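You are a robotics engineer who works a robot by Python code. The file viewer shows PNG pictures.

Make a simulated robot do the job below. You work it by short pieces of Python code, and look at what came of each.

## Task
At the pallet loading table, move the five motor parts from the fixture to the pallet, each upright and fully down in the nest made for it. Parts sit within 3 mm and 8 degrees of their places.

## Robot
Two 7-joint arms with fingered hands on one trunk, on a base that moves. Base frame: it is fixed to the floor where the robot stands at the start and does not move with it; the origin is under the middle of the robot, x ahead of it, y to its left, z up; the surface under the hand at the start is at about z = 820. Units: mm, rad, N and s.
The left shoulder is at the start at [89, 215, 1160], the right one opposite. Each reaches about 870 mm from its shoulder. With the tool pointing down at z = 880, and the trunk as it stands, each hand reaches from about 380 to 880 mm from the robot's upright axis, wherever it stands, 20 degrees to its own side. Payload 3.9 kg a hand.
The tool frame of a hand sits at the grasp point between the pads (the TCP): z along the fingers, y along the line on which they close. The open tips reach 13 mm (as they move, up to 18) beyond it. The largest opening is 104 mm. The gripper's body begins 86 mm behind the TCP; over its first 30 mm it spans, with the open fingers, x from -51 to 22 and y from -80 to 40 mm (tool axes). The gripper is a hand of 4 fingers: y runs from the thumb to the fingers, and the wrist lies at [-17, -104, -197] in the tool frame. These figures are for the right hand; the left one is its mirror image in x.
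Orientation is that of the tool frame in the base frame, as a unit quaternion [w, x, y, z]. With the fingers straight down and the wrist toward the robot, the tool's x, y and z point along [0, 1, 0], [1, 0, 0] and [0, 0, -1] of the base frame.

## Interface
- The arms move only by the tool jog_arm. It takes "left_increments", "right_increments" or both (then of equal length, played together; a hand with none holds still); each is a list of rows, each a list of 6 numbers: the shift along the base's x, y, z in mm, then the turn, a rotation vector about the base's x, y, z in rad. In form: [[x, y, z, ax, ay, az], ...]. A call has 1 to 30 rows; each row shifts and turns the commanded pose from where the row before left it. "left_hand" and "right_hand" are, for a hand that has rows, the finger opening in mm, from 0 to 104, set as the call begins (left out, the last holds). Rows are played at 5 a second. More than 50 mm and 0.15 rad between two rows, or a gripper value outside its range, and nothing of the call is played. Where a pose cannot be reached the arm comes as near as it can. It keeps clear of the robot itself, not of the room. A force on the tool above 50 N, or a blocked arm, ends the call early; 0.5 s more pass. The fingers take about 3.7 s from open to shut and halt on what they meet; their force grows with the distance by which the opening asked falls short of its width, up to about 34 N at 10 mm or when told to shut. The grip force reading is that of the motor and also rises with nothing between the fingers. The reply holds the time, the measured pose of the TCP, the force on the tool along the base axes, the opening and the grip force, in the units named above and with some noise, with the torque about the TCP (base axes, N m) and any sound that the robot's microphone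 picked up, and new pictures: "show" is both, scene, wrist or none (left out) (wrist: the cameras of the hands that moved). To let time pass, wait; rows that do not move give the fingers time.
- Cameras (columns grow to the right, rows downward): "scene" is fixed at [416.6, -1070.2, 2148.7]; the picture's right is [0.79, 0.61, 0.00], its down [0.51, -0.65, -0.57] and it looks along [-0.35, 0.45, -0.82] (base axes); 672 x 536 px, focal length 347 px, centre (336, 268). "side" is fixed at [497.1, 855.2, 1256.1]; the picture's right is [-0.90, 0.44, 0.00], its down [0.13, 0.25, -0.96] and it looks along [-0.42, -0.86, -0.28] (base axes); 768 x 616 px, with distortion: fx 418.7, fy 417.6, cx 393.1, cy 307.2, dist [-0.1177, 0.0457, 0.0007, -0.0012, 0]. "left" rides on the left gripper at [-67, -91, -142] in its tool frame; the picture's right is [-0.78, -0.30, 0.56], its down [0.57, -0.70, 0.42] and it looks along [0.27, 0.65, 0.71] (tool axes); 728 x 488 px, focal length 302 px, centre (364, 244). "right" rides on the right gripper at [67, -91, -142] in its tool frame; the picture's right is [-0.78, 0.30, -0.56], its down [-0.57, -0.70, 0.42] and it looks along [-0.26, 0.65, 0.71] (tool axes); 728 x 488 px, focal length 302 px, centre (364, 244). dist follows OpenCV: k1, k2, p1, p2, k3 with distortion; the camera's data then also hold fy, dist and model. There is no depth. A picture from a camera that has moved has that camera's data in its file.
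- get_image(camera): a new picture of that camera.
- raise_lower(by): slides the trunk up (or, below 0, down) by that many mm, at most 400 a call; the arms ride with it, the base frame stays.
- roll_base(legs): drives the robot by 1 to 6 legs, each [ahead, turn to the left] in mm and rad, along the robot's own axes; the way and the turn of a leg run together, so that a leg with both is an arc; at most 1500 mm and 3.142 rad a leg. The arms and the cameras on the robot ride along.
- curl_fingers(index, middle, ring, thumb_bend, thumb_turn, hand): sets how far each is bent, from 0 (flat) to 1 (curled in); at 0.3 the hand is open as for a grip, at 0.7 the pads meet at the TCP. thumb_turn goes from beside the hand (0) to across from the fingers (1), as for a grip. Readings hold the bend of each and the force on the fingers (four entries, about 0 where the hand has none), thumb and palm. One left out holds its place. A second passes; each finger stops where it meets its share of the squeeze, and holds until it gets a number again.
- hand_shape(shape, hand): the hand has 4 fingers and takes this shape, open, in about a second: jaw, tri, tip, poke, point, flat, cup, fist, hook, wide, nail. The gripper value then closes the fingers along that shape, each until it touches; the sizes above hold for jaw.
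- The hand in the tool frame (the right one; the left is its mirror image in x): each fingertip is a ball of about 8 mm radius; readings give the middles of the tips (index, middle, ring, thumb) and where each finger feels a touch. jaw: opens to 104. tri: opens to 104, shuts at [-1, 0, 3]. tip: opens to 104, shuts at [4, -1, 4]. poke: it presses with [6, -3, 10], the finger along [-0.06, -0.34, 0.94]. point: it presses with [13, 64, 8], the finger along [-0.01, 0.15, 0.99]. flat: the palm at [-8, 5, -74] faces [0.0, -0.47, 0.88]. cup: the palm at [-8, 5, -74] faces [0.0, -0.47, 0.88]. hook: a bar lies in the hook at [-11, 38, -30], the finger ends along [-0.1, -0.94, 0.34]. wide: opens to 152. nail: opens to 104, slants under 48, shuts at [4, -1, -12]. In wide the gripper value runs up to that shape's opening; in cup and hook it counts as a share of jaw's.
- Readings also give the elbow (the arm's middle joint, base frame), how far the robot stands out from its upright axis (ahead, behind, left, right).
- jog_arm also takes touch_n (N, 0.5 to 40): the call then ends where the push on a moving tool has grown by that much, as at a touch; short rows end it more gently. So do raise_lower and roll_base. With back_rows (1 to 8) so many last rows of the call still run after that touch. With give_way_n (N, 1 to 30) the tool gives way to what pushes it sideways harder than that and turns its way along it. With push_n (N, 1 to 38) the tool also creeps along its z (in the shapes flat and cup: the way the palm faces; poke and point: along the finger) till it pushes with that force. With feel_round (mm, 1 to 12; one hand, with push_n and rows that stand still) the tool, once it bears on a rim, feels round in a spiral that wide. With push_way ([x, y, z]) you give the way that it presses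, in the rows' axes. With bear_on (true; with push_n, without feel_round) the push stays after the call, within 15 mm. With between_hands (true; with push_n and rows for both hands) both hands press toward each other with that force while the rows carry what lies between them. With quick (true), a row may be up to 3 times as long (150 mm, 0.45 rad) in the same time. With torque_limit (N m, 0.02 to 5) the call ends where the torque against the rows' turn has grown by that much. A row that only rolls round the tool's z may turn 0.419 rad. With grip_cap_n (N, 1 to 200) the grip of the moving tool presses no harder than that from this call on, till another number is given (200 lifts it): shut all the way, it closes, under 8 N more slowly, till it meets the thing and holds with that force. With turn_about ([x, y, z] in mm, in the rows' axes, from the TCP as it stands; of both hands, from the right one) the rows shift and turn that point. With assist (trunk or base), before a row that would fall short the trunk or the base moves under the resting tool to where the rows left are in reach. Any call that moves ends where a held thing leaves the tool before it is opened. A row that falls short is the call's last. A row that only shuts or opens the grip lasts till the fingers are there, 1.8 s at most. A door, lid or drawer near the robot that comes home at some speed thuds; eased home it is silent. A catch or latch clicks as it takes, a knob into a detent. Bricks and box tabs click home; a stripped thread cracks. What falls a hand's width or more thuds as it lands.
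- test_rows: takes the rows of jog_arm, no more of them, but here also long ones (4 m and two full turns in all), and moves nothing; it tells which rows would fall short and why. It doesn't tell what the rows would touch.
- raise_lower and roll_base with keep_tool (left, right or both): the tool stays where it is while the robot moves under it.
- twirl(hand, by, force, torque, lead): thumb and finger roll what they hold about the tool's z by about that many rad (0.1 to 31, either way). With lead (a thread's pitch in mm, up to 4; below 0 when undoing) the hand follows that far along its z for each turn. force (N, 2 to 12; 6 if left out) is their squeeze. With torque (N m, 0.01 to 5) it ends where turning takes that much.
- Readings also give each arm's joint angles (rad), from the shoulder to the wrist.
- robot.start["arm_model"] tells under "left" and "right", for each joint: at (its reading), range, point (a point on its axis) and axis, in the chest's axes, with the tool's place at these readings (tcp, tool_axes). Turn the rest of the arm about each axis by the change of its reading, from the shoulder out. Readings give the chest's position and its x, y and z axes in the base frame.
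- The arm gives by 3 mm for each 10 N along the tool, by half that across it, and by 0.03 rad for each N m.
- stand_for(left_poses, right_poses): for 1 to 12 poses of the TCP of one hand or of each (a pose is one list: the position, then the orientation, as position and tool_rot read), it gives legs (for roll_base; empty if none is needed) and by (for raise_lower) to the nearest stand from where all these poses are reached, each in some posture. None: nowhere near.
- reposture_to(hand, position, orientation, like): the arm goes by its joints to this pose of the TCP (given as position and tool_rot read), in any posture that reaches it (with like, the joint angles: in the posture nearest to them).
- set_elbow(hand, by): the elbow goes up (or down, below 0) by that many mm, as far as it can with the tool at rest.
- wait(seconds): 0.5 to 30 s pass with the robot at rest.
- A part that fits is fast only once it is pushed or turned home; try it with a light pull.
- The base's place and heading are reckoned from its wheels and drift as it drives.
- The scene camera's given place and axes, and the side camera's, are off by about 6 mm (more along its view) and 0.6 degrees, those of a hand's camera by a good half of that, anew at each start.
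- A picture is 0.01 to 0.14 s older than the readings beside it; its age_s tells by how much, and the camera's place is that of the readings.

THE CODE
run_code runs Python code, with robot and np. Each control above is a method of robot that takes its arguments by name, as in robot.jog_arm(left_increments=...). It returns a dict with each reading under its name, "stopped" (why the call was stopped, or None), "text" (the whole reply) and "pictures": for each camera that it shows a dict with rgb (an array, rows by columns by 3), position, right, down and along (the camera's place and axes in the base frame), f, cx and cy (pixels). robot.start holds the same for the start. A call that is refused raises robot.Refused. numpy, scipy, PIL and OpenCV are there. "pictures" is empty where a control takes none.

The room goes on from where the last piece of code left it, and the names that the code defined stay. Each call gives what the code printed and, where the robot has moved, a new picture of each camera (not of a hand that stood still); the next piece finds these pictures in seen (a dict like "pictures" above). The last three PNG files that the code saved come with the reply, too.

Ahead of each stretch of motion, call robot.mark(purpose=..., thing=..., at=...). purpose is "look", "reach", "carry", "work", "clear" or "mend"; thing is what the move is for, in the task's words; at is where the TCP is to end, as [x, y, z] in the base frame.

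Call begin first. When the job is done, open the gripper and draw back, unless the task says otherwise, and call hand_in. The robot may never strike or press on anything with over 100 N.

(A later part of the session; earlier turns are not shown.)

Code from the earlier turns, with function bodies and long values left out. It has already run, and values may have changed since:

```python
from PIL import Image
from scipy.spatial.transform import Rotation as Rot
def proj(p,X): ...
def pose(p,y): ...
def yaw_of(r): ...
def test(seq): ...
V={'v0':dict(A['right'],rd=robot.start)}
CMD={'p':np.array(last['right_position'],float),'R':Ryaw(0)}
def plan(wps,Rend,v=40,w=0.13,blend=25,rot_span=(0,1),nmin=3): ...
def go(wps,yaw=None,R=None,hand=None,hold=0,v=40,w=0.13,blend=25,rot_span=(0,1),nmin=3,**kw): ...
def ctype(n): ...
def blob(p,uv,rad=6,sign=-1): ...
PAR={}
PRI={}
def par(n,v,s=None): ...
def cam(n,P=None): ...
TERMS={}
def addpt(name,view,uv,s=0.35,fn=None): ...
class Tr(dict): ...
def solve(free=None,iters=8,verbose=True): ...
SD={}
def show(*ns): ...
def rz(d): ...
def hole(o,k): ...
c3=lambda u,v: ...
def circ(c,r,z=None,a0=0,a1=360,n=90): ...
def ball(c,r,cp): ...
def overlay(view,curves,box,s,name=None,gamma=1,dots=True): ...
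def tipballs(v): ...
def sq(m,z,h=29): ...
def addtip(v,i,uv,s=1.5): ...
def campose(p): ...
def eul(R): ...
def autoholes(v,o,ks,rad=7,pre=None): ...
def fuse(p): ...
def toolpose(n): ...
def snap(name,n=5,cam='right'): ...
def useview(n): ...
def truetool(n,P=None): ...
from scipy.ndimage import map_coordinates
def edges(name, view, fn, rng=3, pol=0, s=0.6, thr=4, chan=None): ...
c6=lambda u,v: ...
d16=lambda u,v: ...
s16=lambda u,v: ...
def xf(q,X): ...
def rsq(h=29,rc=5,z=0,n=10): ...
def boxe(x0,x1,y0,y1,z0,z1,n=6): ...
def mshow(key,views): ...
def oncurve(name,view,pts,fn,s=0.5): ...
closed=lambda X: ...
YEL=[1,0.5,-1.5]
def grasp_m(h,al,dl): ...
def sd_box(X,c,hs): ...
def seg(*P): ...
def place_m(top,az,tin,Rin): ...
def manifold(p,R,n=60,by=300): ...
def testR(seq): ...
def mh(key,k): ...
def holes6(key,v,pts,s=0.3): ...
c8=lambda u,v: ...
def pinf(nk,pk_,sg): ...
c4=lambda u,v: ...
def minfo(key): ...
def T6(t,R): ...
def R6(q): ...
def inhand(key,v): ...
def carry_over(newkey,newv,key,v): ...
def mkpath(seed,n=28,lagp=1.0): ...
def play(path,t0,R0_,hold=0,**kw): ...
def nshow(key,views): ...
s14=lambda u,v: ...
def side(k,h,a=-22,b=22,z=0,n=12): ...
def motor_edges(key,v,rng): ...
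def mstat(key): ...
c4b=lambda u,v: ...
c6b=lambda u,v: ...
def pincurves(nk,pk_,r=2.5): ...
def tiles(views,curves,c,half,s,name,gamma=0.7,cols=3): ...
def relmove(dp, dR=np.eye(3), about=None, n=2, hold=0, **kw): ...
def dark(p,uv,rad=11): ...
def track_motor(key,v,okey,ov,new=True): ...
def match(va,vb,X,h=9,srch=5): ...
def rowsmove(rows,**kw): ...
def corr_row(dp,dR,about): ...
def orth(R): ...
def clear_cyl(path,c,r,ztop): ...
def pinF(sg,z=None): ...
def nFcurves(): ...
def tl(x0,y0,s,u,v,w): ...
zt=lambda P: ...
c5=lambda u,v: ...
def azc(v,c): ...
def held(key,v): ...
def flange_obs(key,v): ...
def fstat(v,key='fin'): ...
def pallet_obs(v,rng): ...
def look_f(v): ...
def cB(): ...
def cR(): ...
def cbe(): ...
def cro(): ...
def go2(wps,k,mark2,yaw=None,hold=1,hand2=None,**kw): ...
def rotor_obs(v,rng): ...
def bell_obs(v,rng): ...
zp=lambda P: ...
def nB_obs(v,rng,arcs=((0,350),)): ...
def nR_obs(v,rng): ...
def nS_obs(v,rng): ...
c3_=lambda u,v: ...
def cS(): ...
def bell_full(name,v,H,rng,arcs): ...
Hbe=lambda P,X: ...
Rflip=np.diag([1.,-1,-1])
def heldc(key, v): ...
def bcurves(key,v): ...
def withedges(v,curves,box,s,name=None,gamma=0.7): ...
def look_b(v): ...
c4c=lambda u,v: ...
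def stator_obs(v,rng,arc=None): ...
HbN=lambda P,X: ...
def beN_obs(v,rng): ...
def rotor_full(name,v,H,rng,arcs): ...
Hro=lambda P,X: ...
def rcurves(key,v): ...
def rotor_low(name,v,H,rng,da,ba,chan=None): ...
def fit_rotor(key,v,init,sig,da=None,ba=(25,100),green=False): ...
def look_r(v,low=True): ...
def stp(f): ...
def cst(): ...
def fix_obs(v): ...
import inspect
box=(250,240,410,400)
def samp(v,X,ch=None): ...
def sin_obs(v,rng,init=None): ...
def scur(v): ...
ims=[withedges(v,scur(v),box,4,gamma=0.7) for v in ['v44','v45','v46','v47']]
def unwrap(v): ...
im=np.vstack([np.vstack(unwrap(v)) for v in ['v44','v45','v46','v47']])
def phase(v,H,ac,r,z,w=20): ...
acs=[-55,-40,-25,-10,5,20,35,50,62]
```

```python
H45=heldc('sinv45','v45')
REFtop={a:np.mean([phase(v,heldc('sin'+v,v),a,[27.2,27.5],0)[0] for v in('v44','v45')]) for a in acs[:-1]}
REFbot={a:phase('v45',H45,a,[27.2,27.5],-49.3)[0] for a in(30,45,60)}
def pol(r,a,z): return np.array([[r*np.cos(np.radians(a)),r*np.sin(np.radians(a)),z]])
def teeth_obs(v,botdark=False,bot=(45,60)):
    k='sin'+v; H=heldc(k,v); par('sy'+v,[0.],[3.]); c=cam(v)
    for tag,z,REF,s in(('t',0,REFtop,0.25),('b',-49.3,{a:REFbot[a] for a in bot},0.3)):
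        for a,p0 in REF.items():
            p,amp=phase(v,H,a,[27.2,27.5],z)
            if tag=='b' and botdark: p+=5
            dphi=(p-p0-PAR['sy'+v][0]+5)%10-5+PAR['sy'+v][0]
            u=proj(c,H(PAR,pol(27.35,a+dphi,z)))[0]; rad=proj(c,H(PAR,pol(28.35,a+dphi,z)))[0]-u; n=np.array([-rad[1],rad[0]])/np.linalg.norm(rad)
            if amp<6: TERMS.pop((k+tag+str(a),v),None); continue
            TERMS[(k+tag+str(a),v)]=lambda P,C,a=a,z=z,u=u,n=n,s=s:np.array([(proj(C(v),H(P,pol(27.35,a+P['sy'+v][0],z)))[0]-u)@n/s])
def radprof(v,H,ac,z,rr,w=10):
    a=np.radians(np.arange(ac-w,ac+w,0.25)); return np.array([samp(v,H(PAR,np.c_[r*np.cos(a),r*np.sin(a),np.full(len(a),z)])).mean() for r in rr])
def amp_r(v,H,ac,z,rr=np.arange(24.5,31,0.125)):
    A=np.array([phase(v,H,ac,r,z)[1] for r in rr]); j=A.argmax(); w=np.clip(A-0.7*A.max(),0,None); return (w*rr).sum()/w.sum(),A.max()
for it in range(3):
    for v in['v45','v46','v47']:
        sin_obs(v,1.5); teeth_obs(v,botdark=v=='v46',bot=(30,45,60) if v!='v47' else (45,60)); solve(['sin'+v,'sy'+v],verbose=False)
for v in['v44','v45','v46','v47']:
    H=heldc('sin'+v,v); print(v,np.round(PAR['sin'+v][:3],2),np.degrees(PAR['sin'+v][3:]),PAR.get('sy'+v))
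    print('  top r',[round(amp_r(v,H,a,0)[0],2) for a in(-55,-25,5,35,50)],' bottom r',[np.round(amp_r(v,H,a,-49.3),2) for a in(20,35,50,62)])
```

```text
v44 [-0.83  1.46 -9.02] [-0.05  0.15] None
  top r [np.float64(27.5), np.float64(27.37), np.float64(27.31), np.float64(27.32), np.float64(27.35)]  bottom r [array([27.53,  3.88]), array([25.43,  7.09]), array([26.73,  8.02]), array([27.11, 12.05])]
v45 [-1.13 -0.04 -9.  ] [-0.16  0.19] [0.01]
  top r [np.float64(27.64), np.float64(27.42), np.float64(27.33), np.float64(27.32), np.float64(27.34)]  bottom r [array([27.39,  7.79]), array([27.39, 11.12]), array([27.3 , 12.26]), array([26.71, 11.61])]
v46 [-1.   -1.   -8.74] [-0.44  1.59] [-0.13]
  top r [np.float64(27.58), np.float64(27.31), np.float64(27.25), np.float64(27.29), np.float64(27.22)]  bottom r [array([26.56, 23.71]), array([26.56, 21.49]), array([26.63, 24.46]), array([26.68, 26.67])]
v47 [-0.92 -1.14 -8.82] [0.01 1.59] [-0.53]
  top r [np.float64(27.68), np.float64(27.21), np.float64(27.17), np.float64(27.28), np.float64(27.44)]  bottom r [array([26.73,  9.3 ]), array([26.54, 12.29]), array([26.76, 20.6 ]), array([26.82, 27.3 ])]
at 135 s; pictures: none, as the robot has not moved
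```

```python
REFr={a:np.mean([amp_r(v,heldc('sin'+v,v),a,0)[0] for v in('v44','v45')]) for a in(-55,-40,-25,-10,5,20,35,50)}
def rad_obs(v,bot):
    k='sin'+v; H=heldc(k,v); c=cam(v)
    for tag,z,REF,s in(('rt',0,REFr,0.25),('rb',-49.3,{a:27.3 for a in bot},0.25)):
        for a,r0 in REF.items():
            r,amp=amp_r(v,H,a,z); u=proj(c,H(PAR,pol(r,a,z)))[0]; t=proj(c,H(PAR,pol(r,a+1,z)))[0]-u; n=np.array([-t[1],t[0]])/np.linalg.norm(t)
            TERMS[(k+tag+str(a),v)]=lambda P,C,a=a,z=z,u=u,n=n,s=s,r0=r0:np.array([(proj(C(v),H(P,pol(r0,a,z)))[0]-u)@n/s])
for it in range(4):
    for v in['v46','v47']:
        sin_obs(v,1.5); teeth_obs(v,botdark=v=='v46',bot=(30,45,60) if v!='v47' else (45,60)); rad_obs(v,(20,35,50,62) if v=='v46' else (35,50,62)); solve(['sin'+v,'sy'+v],verbose=False)
for v in['v46','v47']:
    H=heldc('sin'+v,v); print(v,np.round(PAR['sin'+v][:3],2),np.degrees(PAR['sin'+v][3:]),PAR.get('sy'+v),SD['sin'+v])
    print('  top r',[round(amp_r(v,H,a,0)[0],2) for a in(-55,-25,5,35,50)],' bottom r',[np.round(amp_r(v,H,a,-49.3),2) for a in(20,35,50,62)])
def world_obs(v,rng,ai=(80,200),ao=(65,200)):
    beN_obs(v,rng)
    print('nSi',np.round(edges('nSi',v,lambda P:circ(P['nS'],P['nSd'][0],a0=ai[0],a1=ai[1],n=18),rng,pol=1,chan=[1,0.7,-0.7],thr=8),1))
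    a=azc(v,PAR['nS']); print('ob',np.round(edges('nSob',v,lambda P,a=a:circ(P['nS'],P['nSd'][1],z=P['pcFL'][2],a0=a-45,a1=a+55,n=14),rng,pol=1),1))
    a=azc(v,PAR['nM']); edges('nMob',v,lambda P,a=a:circ(P['nM'],P['nMr'][1],z=P['pcFL'][2],a0=a-70,a1=a+70,n=16),rng,pol=1)
v='v47'; world_obs(v,2); solve(['dv'+v]); world_obs(v,1.5); solve(['dv'+v]); show('dv'+v)
def srep(v):
    H=heldc('sin'+v,v); top,bot=H(PAR,[[0,0,0],[0,0,-49.3]]); ax=(top-bot)/49.3; t,R=truetool(v)
    d=H(PAR,pol(1,aT+PAR['sy'+v][0],0))[0]-top; az=np.degrees(np.arctan2(d[1],d[0]))%360
    print(v,'tool',t,eul(R),'\n top',top,'bottom',bot,'off',bot[:2]-PAR['nS'][:2],'tilt',np.degrees(ax[:2]),'terminal az',az,'notch',PAR['pinS'][1]); return bot,ax,az
t44,R44=truetool('v44'); d=R44.T@np.array([np.cos(np.radians(PAR['stT'][0])),np.sin(np.radians(PAR['stT'][0])),0]); aT=np.degrees(np.arctan2(-d[1],d[0])); print('aT',aT,'teeth phase',np.mean(list(REFtop.values())))
srep('v47'); show('nS','pinS','stT')
withedges(v,cS()+scur(v),(230,230,470,480),5,'a.png');
```

```text
v46 [-1.27 -0.52 -8.23] [-0.75  1.08] [-0.13] [0.09 0.18 0.26 0.   0.  ]
  top r [np.float64(27.61), np.float64(27.38), np.float64(27.3), np.float64(27.31), np.float64(27.27)]  bottom r [array([27.2 , 24.11]), array([27.23, 21.6 ]), array([27.3 , 24.57]), array([27.31, 26.95])]
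v47 [-1.16 -0.8  -8.43] [-0.32  1.2 ] [-0.57] [0.09 0.18 0.27 0.   0.  ]
  top r [np.float64(27.73), np.float64(27.3), np.float64(27.23), np.float64(27.29), np.float64(27.46)]  bottom r [array([27.24,  9.62]), array([27.11, 12.58]), array([27.31, 20.62]), array([27.35, 27.02])]
nSi [-0.8 -0.8 -0.6 -0.5 -0.5 -0.3 -0.2 -0.5 -0.4 -0.4 -0.3 -0.3 -0.6 -0.7 -0.  -0.2]
ob [-0.5 -0.6 -0.4 -0.3 -0.4 -0.3 -0.3 -0.2 -0.1 -0.1  0.1  0.2  1.9 -0.9]
rms 0.69 bad []
nSi [ 0.2  0.2  0.5  0.5  0.4  0.6  0.6  0.3  0.5  0.3  0.3  0.1 -0.3 -0.4  0.  -0.3]
ob [ 0.5  0.3  0.6  0.5  0.3  0.2  0.   0.1 -0.  -0.2 -0.1 -0.2  0.9]
rms 0.63 bad []
dvv47 [-0.44  0.03  0.44  0.07 -0.03  0.19] +- [0.28 0.29 0.17 0.06 0.06 0.04]
aT 121.87198031542748 teeth phase 2.5885689813860733
v47 tool [ 235.74 -487.81  911.22] [11.32 -0.22  0.35] 
 top [ 235.15 -489.16  919.65] bottom [ 235.4  -487.8   870.36] off [-0.38  1.39] tilt [-0.29 -1.59] terminal az 222.6160185017473 notch 223.14817025579202
nS [ 235.78 -489.18  843.86] +- [0.27 0.26 0.35]
pinS [ 34.34 223.15  21.36 856.68] +- [0.18 0.28 0.24 0.51]
stT [148.54  34.4    8.83 877.68   4.48  31.43 879.98 847.9 ] +- [0.31 0.26 0.2  1.29 0.07 0.16 0.68 1.8 ]
at 135 s; pictures: a.png
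```

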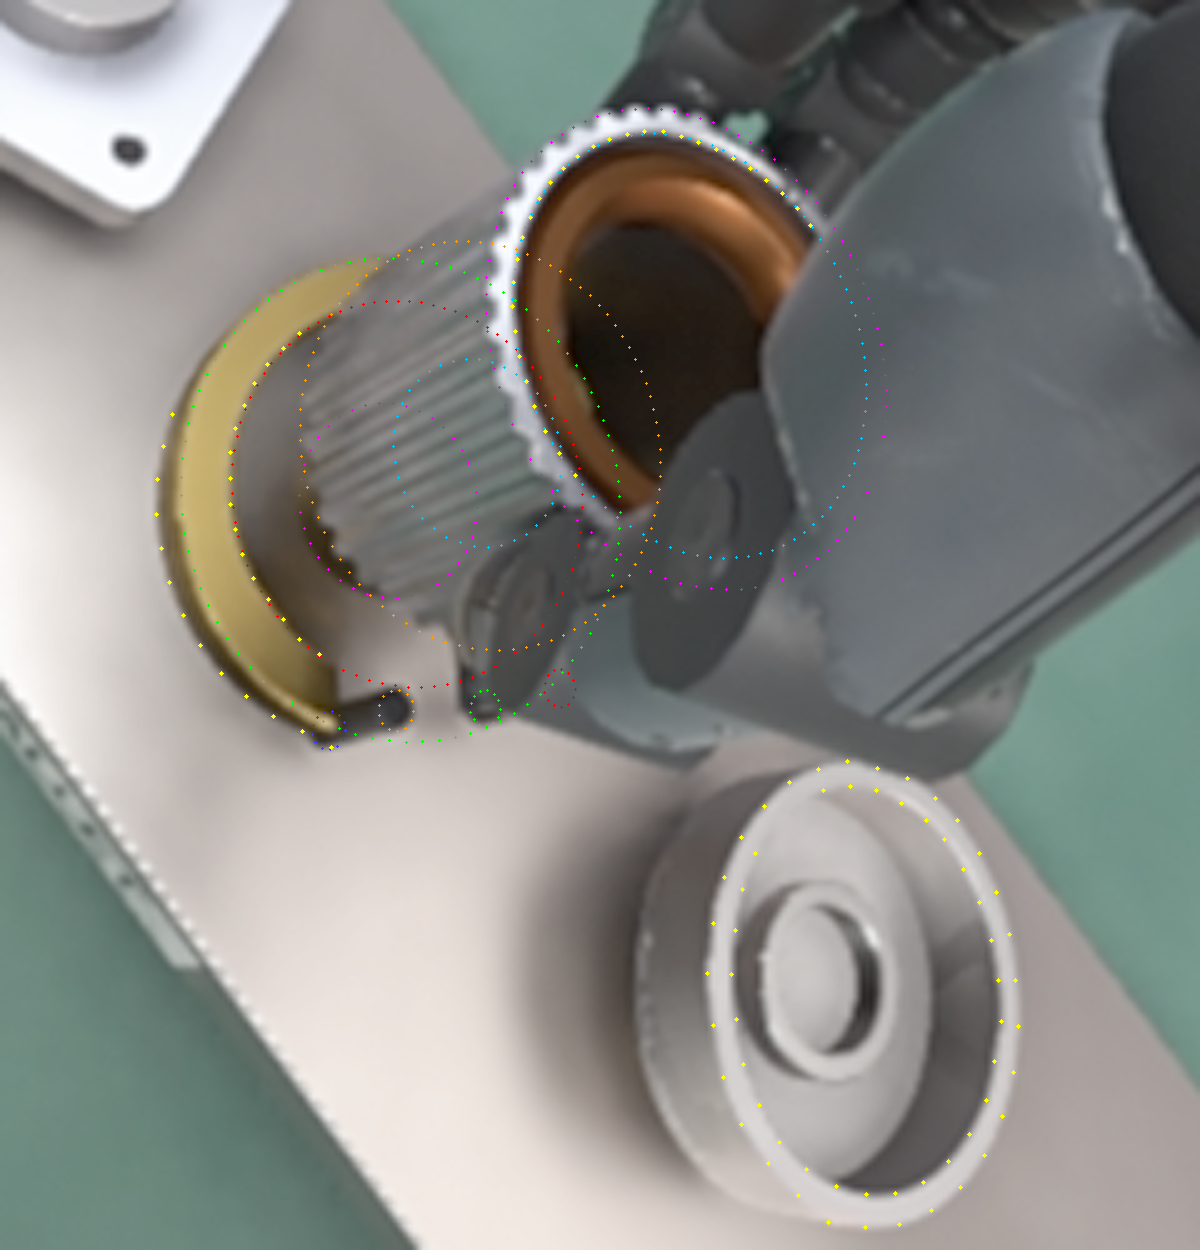

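```python
bot,ax,az=srep('v47')
CMD['p'],CMD['R']=truetool('v47')
dR=Rot.from_rotvec(0.8*np.cross(ax,[0,0,1])+[0,0,np.radians(0.2)]).as_matrix()
row=corr_row([0.5,-1.0,-4],dR,bot); print(row)
robot.mark(purpose='carry',thing='stator',at=[236.3,-487.9,874.8])
r=rowsmove([row]+[[0,0,-5,0,0,0]]*4,touch_n=3.5)
def sview(v,prev,ai=(90,200),botd=False,bot=(45,60),rb=(35,50,62)):
    snap(v); useview(v)
    par('sin'+v,PAR['sin'+prev].copy()); par('sy'+v,PAR['sy'+prev].copy())
    for rng in(2.5,1.5): world_obs(v,rng,ai); solve(['dv'+v],verbose=False)
    sin_obs(v,1.5)
sview('v48','v47')
ims=[overlay('v48',[],box,5,gamma=0.7),withedges('v48',cS()+scur('v48'),box,5)]; Image.fromarray(np.hstack(ims)).save('a.png'); srep('v48')
```

```text
v47 tool [ 235.74 -487.81  911.22] [11.32 -0.22  0.35] 
 top [ 235.15 -489.16  919.65] bottom [ 235.4  -487.8   870.36] off [-0.38  1.39] tilt [-0.29 -1.59] terminal az 222.6160185017473 notch 223.14817025579202
[ 0.67 -0.09 -4.   -0.02  0.    0.  ]
t 136.0 stop stopped in row 4 (right hand): the force on the tool changed by as much as was asked; the commanded pose now lies on the row's line, as far along as the tool got 
 pos [238.1, -487.7, 901.8] yaw,ry,rx [11.36  0.14 -1.07] F [-0.7, -0.1, -3.9] T [0.02, -0.02, 0.01] 
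 w 45.9 gf 13.8 ff [6.6, 6.8, 0.0, 0.0, 13.5, 0.0] tips [[10.2, 30.4, 3.5], [-11.5, 30.5, 4.2], [-30.2, -6.0, -64.4], [0.4, -33.9, 3.5]] 
 q [-0.874, 0.953, -0.033, 1.566, -0.909, 0.319, 1.576] elbow [-104.7, -440.2, 1330.1] chest [0.2, -0.7, 1432.4]
 extra {'right_touch': [[8.3, 25.4, 4.0], [-9.0, 25.6, 4.3], None, [-0.7, -27.5, 2.7]], "right joints allow a turn about the tool's z of": [3.142, -4.712], 'stopped in row 4 (right hand)': "the force on the tool changed by as much as was asked; the commanded pose now lies on the row's line, as far along as the tool got"}
nSi [-0.1 -0.  -0.2 -0.1  0.1  0.1 -0.1 -0.1 -0.3 -0.3 -0.5 -0.4 -0.4 -0.2 -0.3 -0.3]
ob [-0.1 -0.1  0.1 -0.1 -0.1 -0.1 -0.2 -0.1 -0.1 -0.2 -0.2 -0.3  1.6 -0.6]
nSi [ 0.4  0.5  0.4  0.5  0.6  0.6  0.4  0.4  0.2  0.1 -0.  -0.1 -0.1 -0.   0.  -0.3]
ob [ 0.5  0.4  0.6  0.5  0.4  0.2  0.2  0.1 -0.  -0.1 -0.2 -0.3  1.5 -1.2]
v48 tool [ 237.51 -487.21  901.17] [11.29  0.06 -0.93] 
 top [ 236.96 -488.37  909.63] bottom [ 236.97 -488.1   860.33] off [1.19 1.08] tilt [-0.02 -0.31] terminal az 222.58955631580642 notch 223.14817025579202
at 136 s; pictures: scene, right, side, a.png
```

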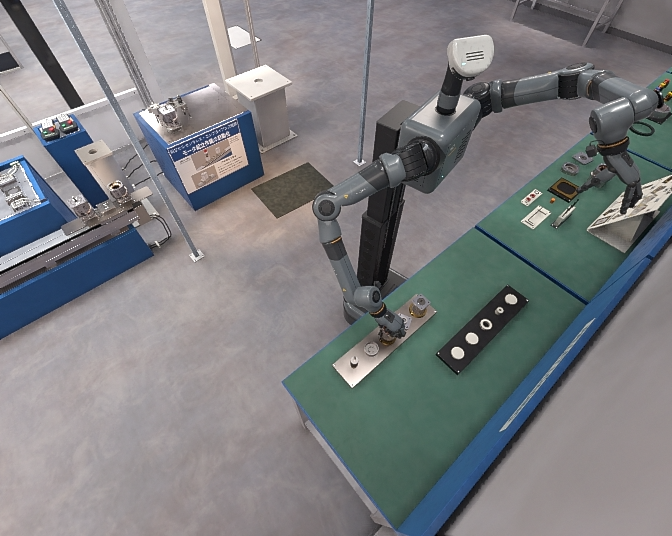

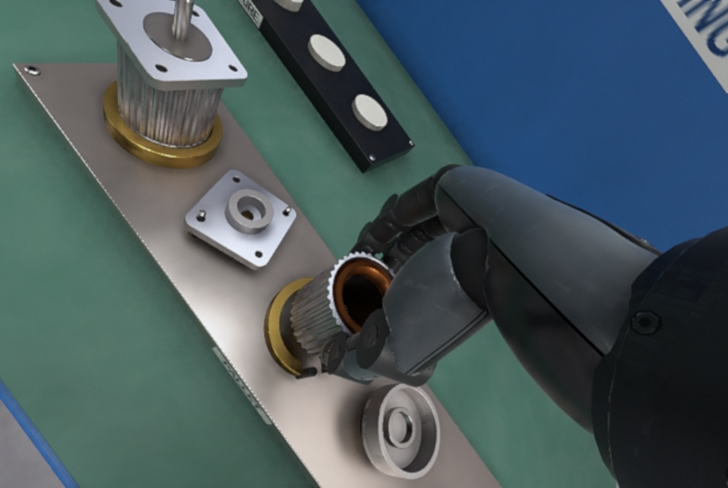

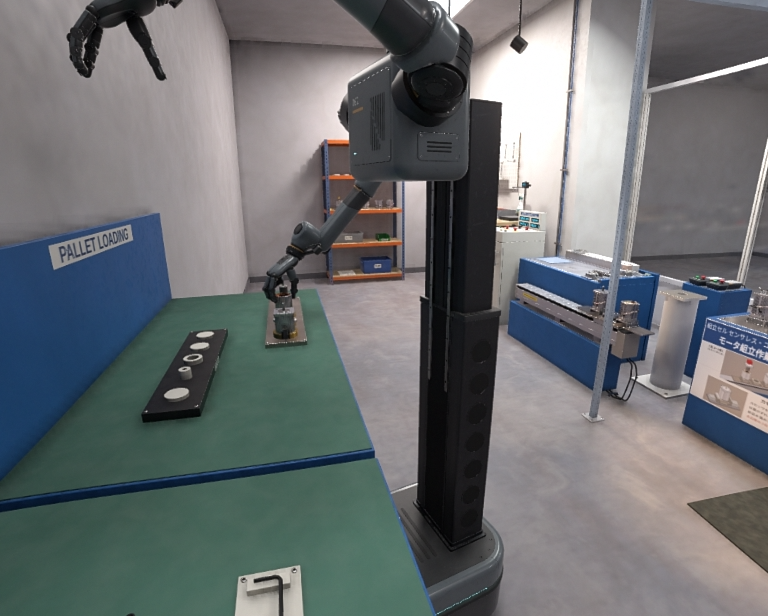

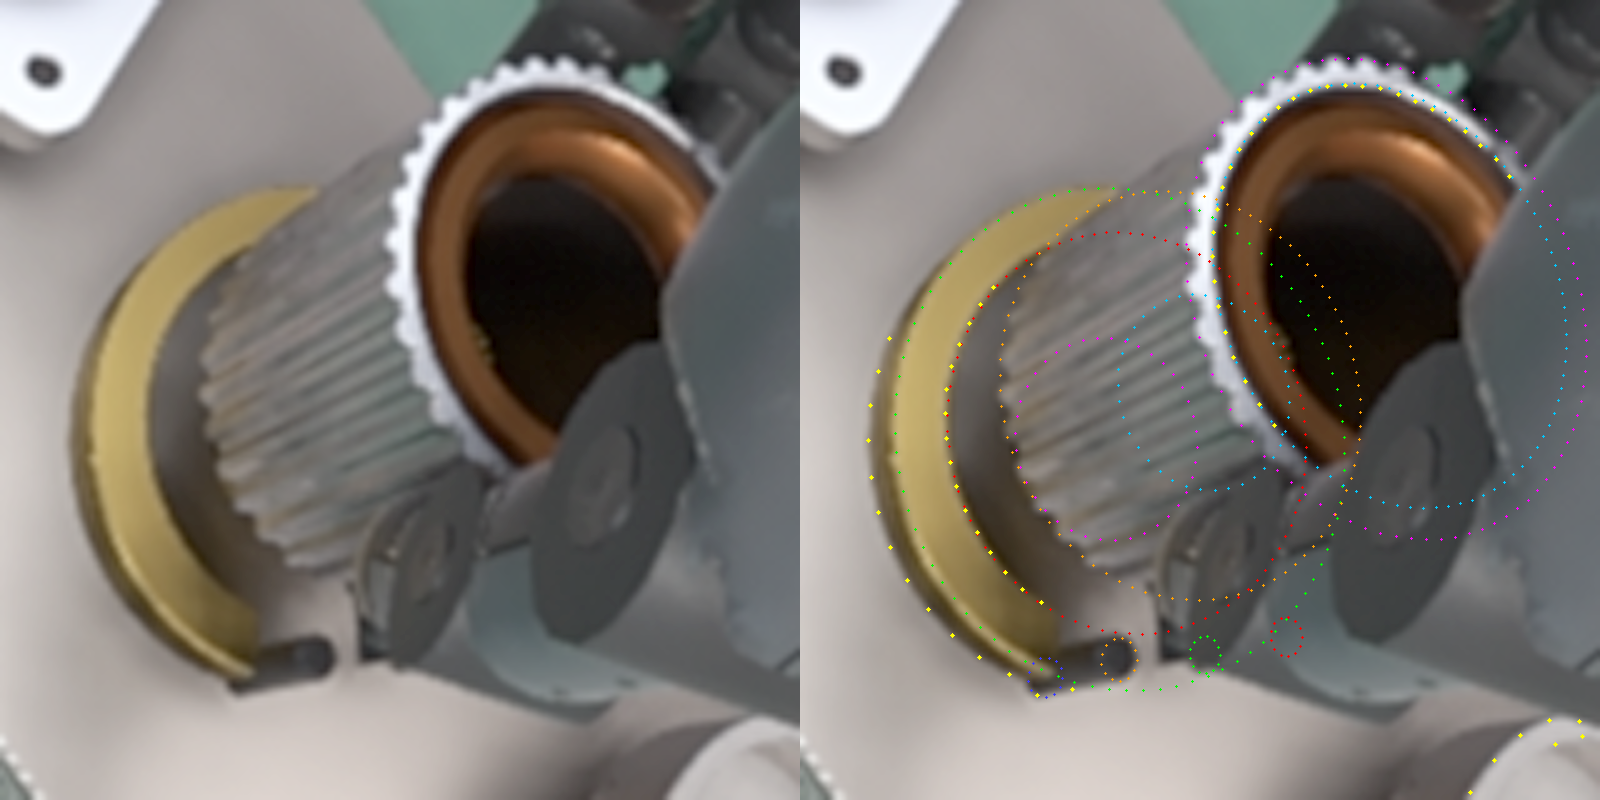

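```python
def sfit(v,botd=False,bot=(30,45,60),rb=(20,35,50,62)):
    for it in range(4):
        sin_obs(v,1.5); PRI['sin'+v]=(np.array([-1,-0.8,-8.5,0,0.02]),np.array([3,3,0.6,0.03,0.03])); teeth_obs(v,botd,bot); rad_obs(v,rb); solve(['sin'+v,'sy'+v],verbose=False)
    H=heldc('sin'+v,v); print(v,np.round(PAR['sin'+v][:3],2),np.degrees(PAR['sin'+v][3:]),PAR.get('sy'+v),' bottom r',[np.round(amp_r(v,H,a,-49.3),2) for a in(20,35,50,62)])
sfit('v48'); srep('v48')
# local-only camera fit (ring edges, pin)
def localfit(v):
    keep={k:TERMS.pop(k) for k in list(TERMS) if isinstance(k,tuple) and k[1]==v and k[0] in('bNi','bNo','nMob')}
    d0=PAR['dv'+v].copy(); p0=PRI['dv'+v]; PRI['dv'+v]=(d0,np.array([0.5,0.5,0.5,1e-4,1e-4,1e-4]))
    print(np.round(edges('nSo',v,lambda P:circ(P['nS'],P['nSd'][1]-0.1,a0=65,a1=100,n=8),1.5,pol=-1,chan=YEL,thr=8),1))
    solve(['dv'+v],verbose=False); o=srep(v); PAR['dv'+v]=d0; PRI['dv'+v]=p0; TERMS.update(keep); return o
localfit('v48');
ims=[withedges(v,cS()+scur(v),box,5) for v in('v47','v48')]; Image.fromarray(np.hstack(ims)).save('a.png')
```

```text
v48 [-1.26 -1.01 -8.3 ] [-0.19  1.19] [-0.42]  bottom r [array([27.29, 16.35]), array([27.3 , 23.28]), array([27.31, 23.05]), array([27.27, 25.75])]
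v48 tool [ 237.51 -487.21  901.17] [11.29  0.06 -0.93] 
 top [ 236.78 -488.51  909.5 ] bottom [ 236.68 -488.27  860.2 ] off [0.9  0.91] tilt [ 0.11 -0.27] terminal az 222.73413731344732 notch 223.14817025579202
[0.4 0.6 0.6 0.7 0.6 0.8 1.  1.1]
v48 tool [ 237.38 -487.43  901.55] [11.41  0.12 -1.1 ] 
 top [ 236.66 -488.71  909.88] bottom [ 236.51 -488.62  860.58] off [0.72 0.57] tilt [ 0.18 -0.11] terminal az 222.85844814347195 notch 223.14817025579202
at 136 s; pictures: a.png
```

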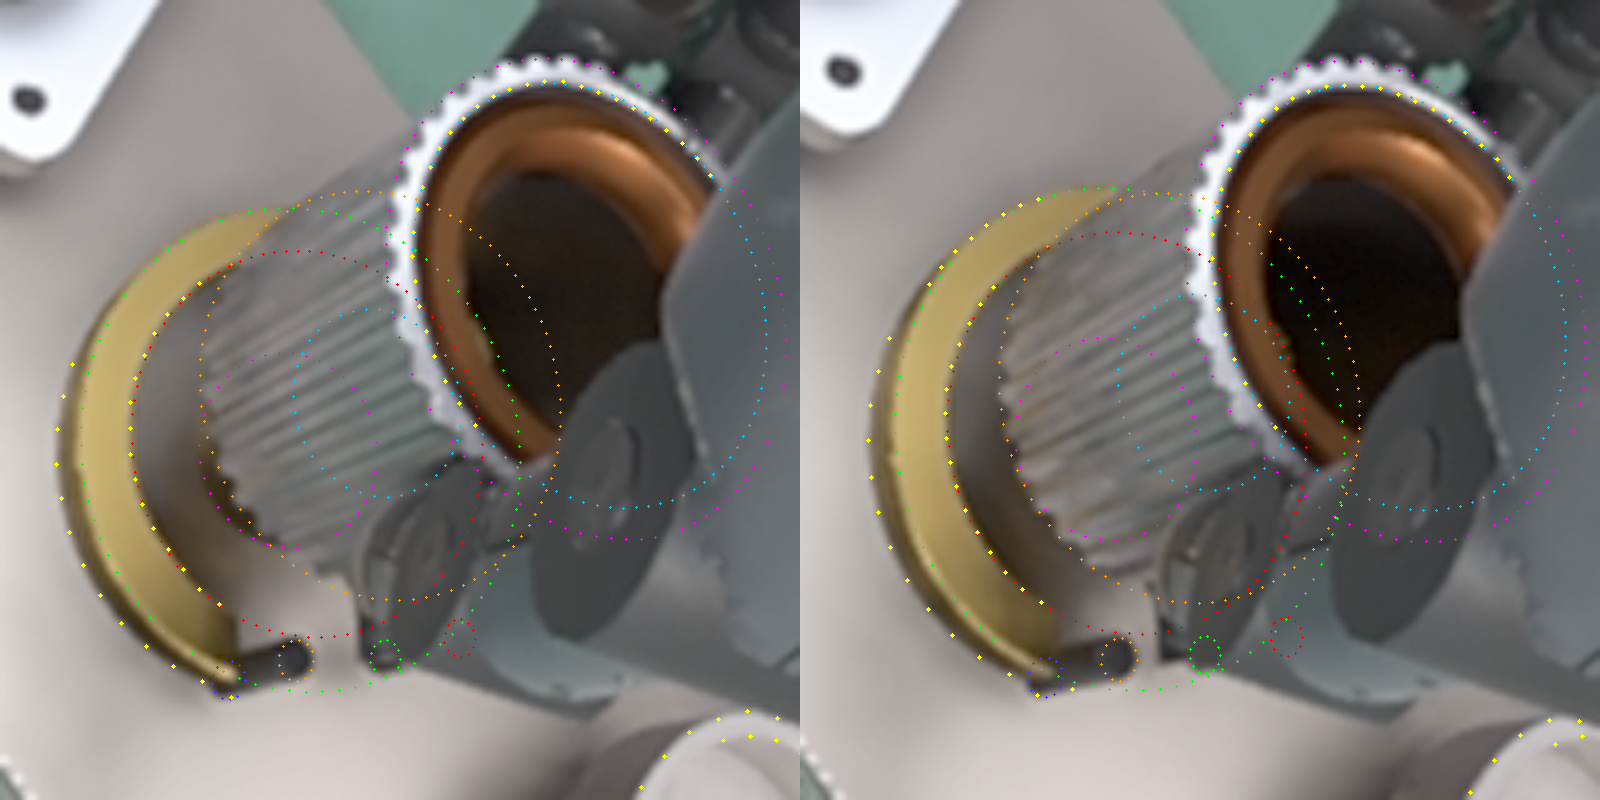

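```python
CMD['p'],CMD['R']=truetool('v48')
r=rowsmove([[-0.8,-0.6,-0.8,0,0,0.003]]+[[0,0,-2.5,0,0,0]]*11,touch_n=5)
sview('v49','v48',ai=(120,200))
ims=[overlay('v49',[],box,5,gamma=0.7),withedges('v49',cS()+scur('v49'),box,5)]; Image.fromarray(np.hstack(ims)).save('a.png'); srep('v49')
```

```text
t 138.9 stop None 
 pos [236.8, -488.6, 875.1] yaw,ry,rx [11.86  0.06 -0.98] F [-0.5, 0.8, -1.4] T [0.0, 0.02, 0.0] 
 w 45.9 gf 13.7 ff [6.3, 7.1, 0.1, 0.0, 13.5, 0.0] tips [[10.2, 30.4, 3.5], [-11.5, 30.5, 4.2], [-30.7, -4.5, -63.6], [-0.7, -33.9, 3.3]] 
 q [-0.799, 0.885, -0.068, 1.468, -0.906, 0.349, 1.499] elbow [-99.1, -428.2, 1305.4] chest [0.1, -0.0, 1432.4]
 extra {'right_touch': [[7.7, 25.1, 4.3], [-8.8, 26.1, 4.0], None, [-0.9, -26.8, 2.9]], "right joints allow a turn about the tool's z of": [3.491, -4.712]}
nSi [-0.5 -0.7 -0.8 -0.7 -0.5 -0.6 -0.7 -0.6 -0.6 -0.6  0.1 -0.1  0.3  0.3 -0.5  0.4  1.8]
ob [-0.4 -0.3 -0.5 -0.5 -0.3 -0.4 -0.5 -0.3 -0.4 -0.3 -0.2 -0.1  1.9  0. ]
nSi [ 0.6  0.3  0.2  0.3  0.4  0.3  0.1 -0.   0.2  0.1  0.6  0.  -0.   0.3  0.1]
ob [ 0.7  0.7  0.4  0.4  0.4  0.2  0.1  0.1 -0.2 -0.2 -0.3 -0.5  1.3 -0. ]
v49 tool [ 236.28 -487.68  874.21] [11.76  0.02 -0.88] 
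 top [ 235.55 -488.99  882.53] bottom [ 235.48 -488.71  833.24] off [-0.3   0.47] tilt [ 0.08 -0.33] terminal az 223.21142863468293 notch 223.14817025579202
at 139 s; pictures: scene, right, side, a.png
```

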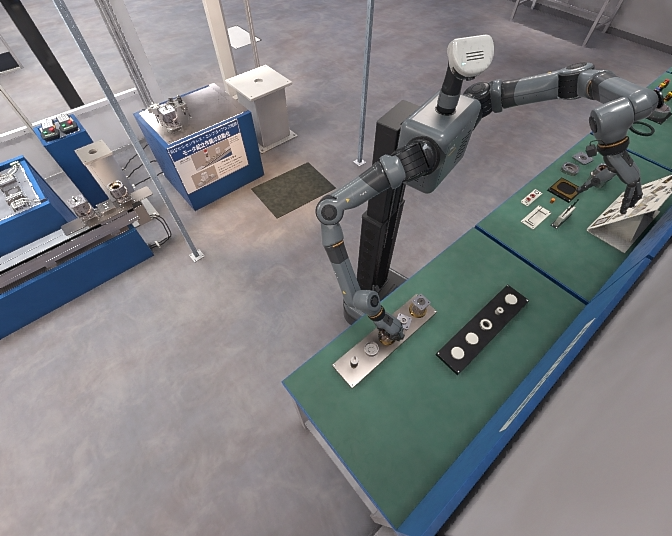

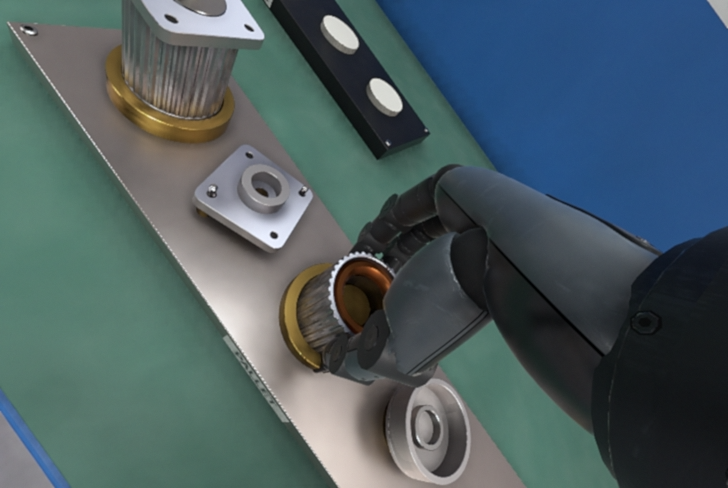

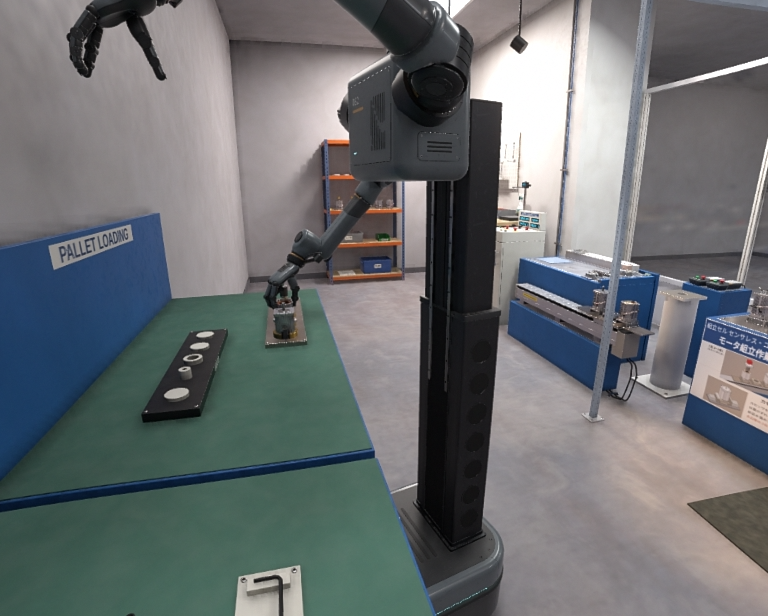

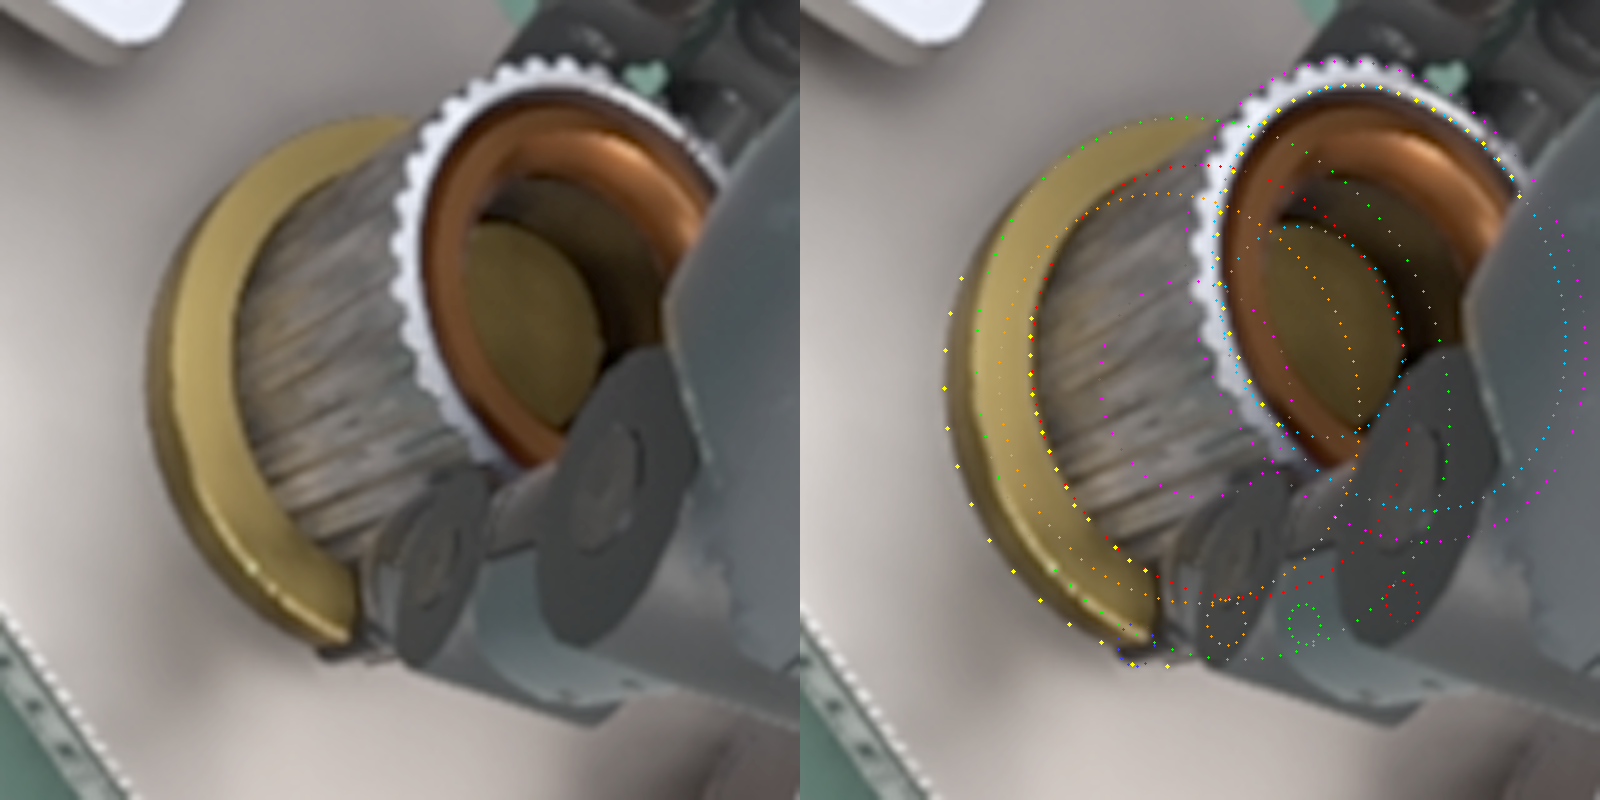

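```python
robot.mark(purpose='work',thing='stator',at=[236.3,-487.9,874.0])
r=rowsmove([[0,0,-1,0,0,0]]*2,touch_n=6)
snap('v50'); useview('v50')
for rng in(2.5,1.5): world_obs('v50',rng,(120,200)); solve(['dvv50'],verbose=False)
print(truetool('v50')[0],truetool('v49')[0])
CMD['p'],CMD['R']=truetool('v50')
test([([236,-488,940],11.7),([236,-488,1010],11.7)])
```

```text
t 139.5 stop None 
 pos [237.1, -488.7, 874.6] yaw,ry,rx [11.86 -0.01 -0.9 ] F [-1.4, 0.5, 2.0] T [0.0, 0.01, 0.0] 
 w 45.9 gf 14.1 ff [6.1, 7.1, 0.0, 0.0, 13.8, 0.1] tips [[10.2, 30.4, 3.5], [-11.5, 30.5, 4.2], [-30.7, -4.5, -63.6], [-0.7, -33.9, 3.3]] 
 q [-0.796, 0.883, -0.07, 1.464, -0.904, 0.351, 1.496] elbow [-98.4, -426.9, 1304.6] chest [-0.3, 0.1, 1433.5]
 extra {'right_touch': [[8.3, 25.2, 4.3], [-8.7, 26.0, 4.1], None, [-1.1, -27.8, 2.9]], "right joints allow a turn about the tool's z of": [3.491, -4.712]}
nSi [-0.6 -0.7 -0.7 -0.7 -0.5 -0.6 -0.7 -0.6 -0.5 -0.6 -0.  -0.3  1.   0.2 -0.4  0.6  2.1]
ob [-0.3 -0.3 -0.5 -0.3 -0.4 -0.5 -0.5 -0.3 -0.4 -0.2 -0.3  0.   2.   0.1]
nSi [ 0.4  0.2  0.2  0.2  0.3  0.2  0.1 -0.   0.2  0.   0.6 -0.1 -0.1  0.5  0. ]
ob [ 0.7  0.6  0.4  0.5  0.4  0.2  0.1  0.  -0.1 -0.2 -0.2 -0.2  1.4 -0.1]
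[ 236.54 -487.79  873.77] [ 236.28 -487.68  874.21]
every row is in reach
at 139 s; pictures: scene, side
```

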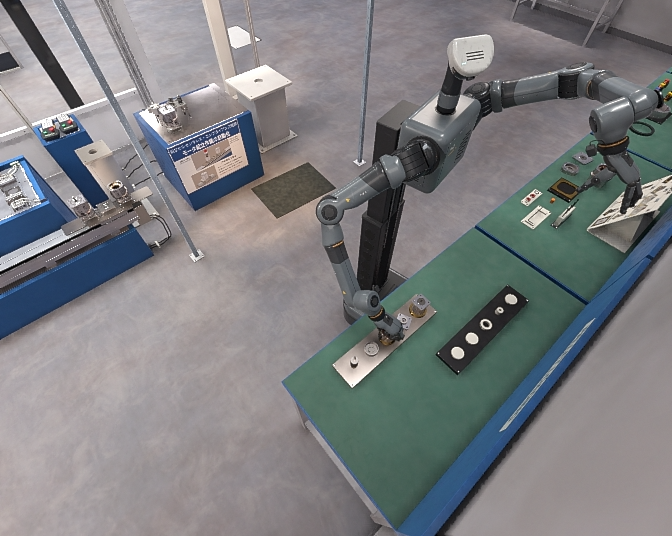

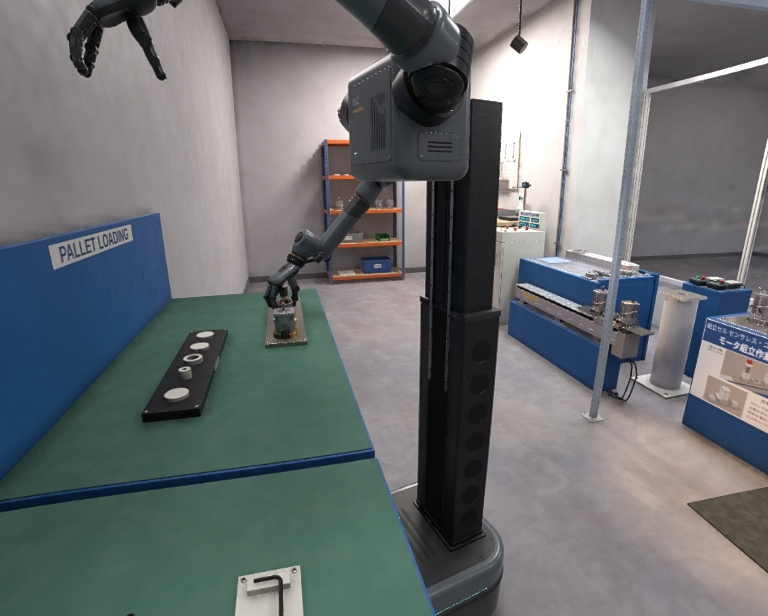

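```python
robot.mark(purpose='clear',thing='stator',at=[236.5,-487.8,1010])
r=rowsmove([[0]*6],right_hand=76)
if r['right_opening']>64 if 'right_opening' in r else True:
    w=[v for k,v in r.items() if 'open' in k or 'width' in k]; print(w)
print([k for k in r if k.startswith('right')])
```

```text
t 141.8 stop None 
 pos [236.8, -489.0, 875.0] yaw,ry,rx [11.86  0.06 -0.98] F [0.3, 0.3, 0.1] T [0.01, 0.02, -0.02] 
 w 77.2 gf 0.1 ff [0.0, 0.0, 0.0, 0.0, 0.0, 0.1] tips [[10.8, 45.3, 3.3], [-11.2, 46.0, 4.3], [-30.2, -7.0, -55.8], [0.1, -46.9, 3.3]] 
 q [-0.799, 0.887, -0.07, 1.468, -0.904, 0.349, 1.497] elbow [-97.5, -426.3, 1302.3] chest [-0.4, 0.4, 1433.6]
 extra {'right_mean force': [0.04, 0.1, -0.98], "right joints allow a turn about the tool's z of": [3.491, -4.712]}
[103.5, 77.2]
['right_position', 'right_tool_rot', 'right_contact_force', 'right_mean force', 'right_wrist_torque', 'right_grip_width', 'right_grasp_force', 'right_shape', 'right_bend', 'right_finger forces', 'right_fingertips', 'right_joint angles', 'right_elbow', "right joints allow a turn about the tool's z of"]
at 142 s; pictures: scene, right, side
```

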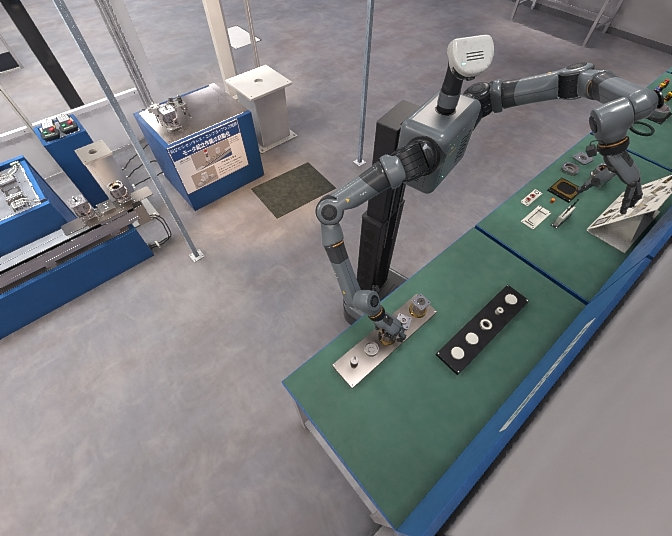

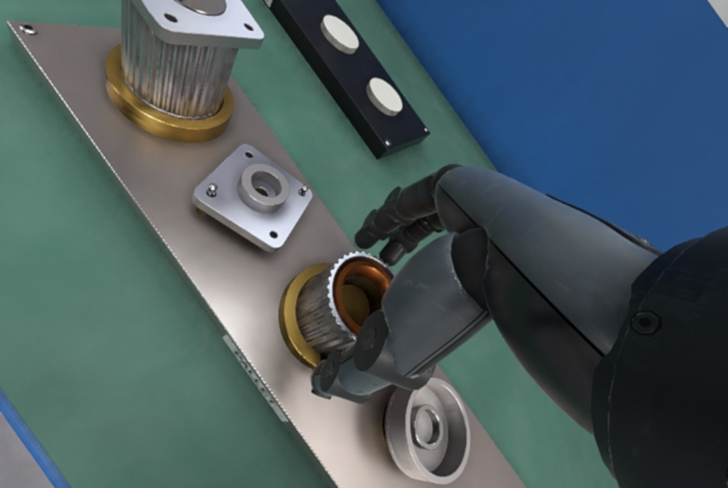

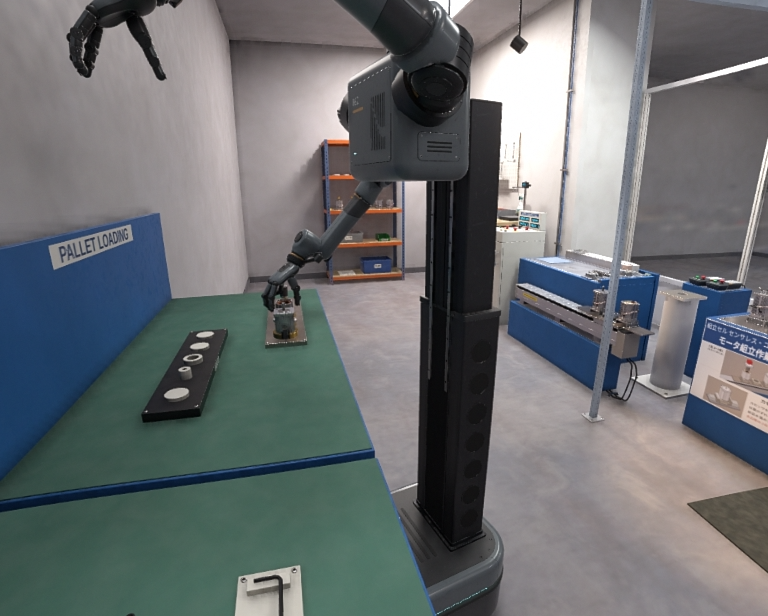

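```python
snap('v51'); useview('v51')
CMD['p'],CMD['R']=truetool('v51')
robot.mark(purpose='clear',thing='stator',at=[236.5,-488,1010])
r=rowsmove([[0,0,10,0,0,0],[0,0,20,0,0,0],[0,0,35,0,0,0],[0,0,40,0,0,0],[0,0,30,0,0,0]])
snap('v52',8); useview('v52')
Image.fromarray(V['v52']['rgb']).resize((1456,976),Image.BICUBIC).save('a.png')
```

```text
t 143.8 stop None 
 pos [236.2, -486.1, 1006.8] yaw,ry,rx [11.93  0.12 -1.23] F [-0.3, 0.3, 1.0] T [-0.01, 0.0, -0.02] 
 w 77.3 gf 0.0 ff [0.0, 0.0, 0.0, 0.1, 0.1, 0.1] tips [[10.8, 45.3, 3.3], [-11.2, 46.0, 4.3], [-29.6, -6.4, -54.1], [0.1, -46.9, 3.3]] 
 q [-1.155, 1.0, 0.316, 1.831, -1.134, 0.435, 1.918] elbow [-133.2, -439.1, 1396.0] chest [-0.8, -0.1, 1433.1]
 extra {"right joints allow a turn about the tool's z of": [0.175, -5.061]}
at 144 s; pictures: scene, right, side, a.png
```

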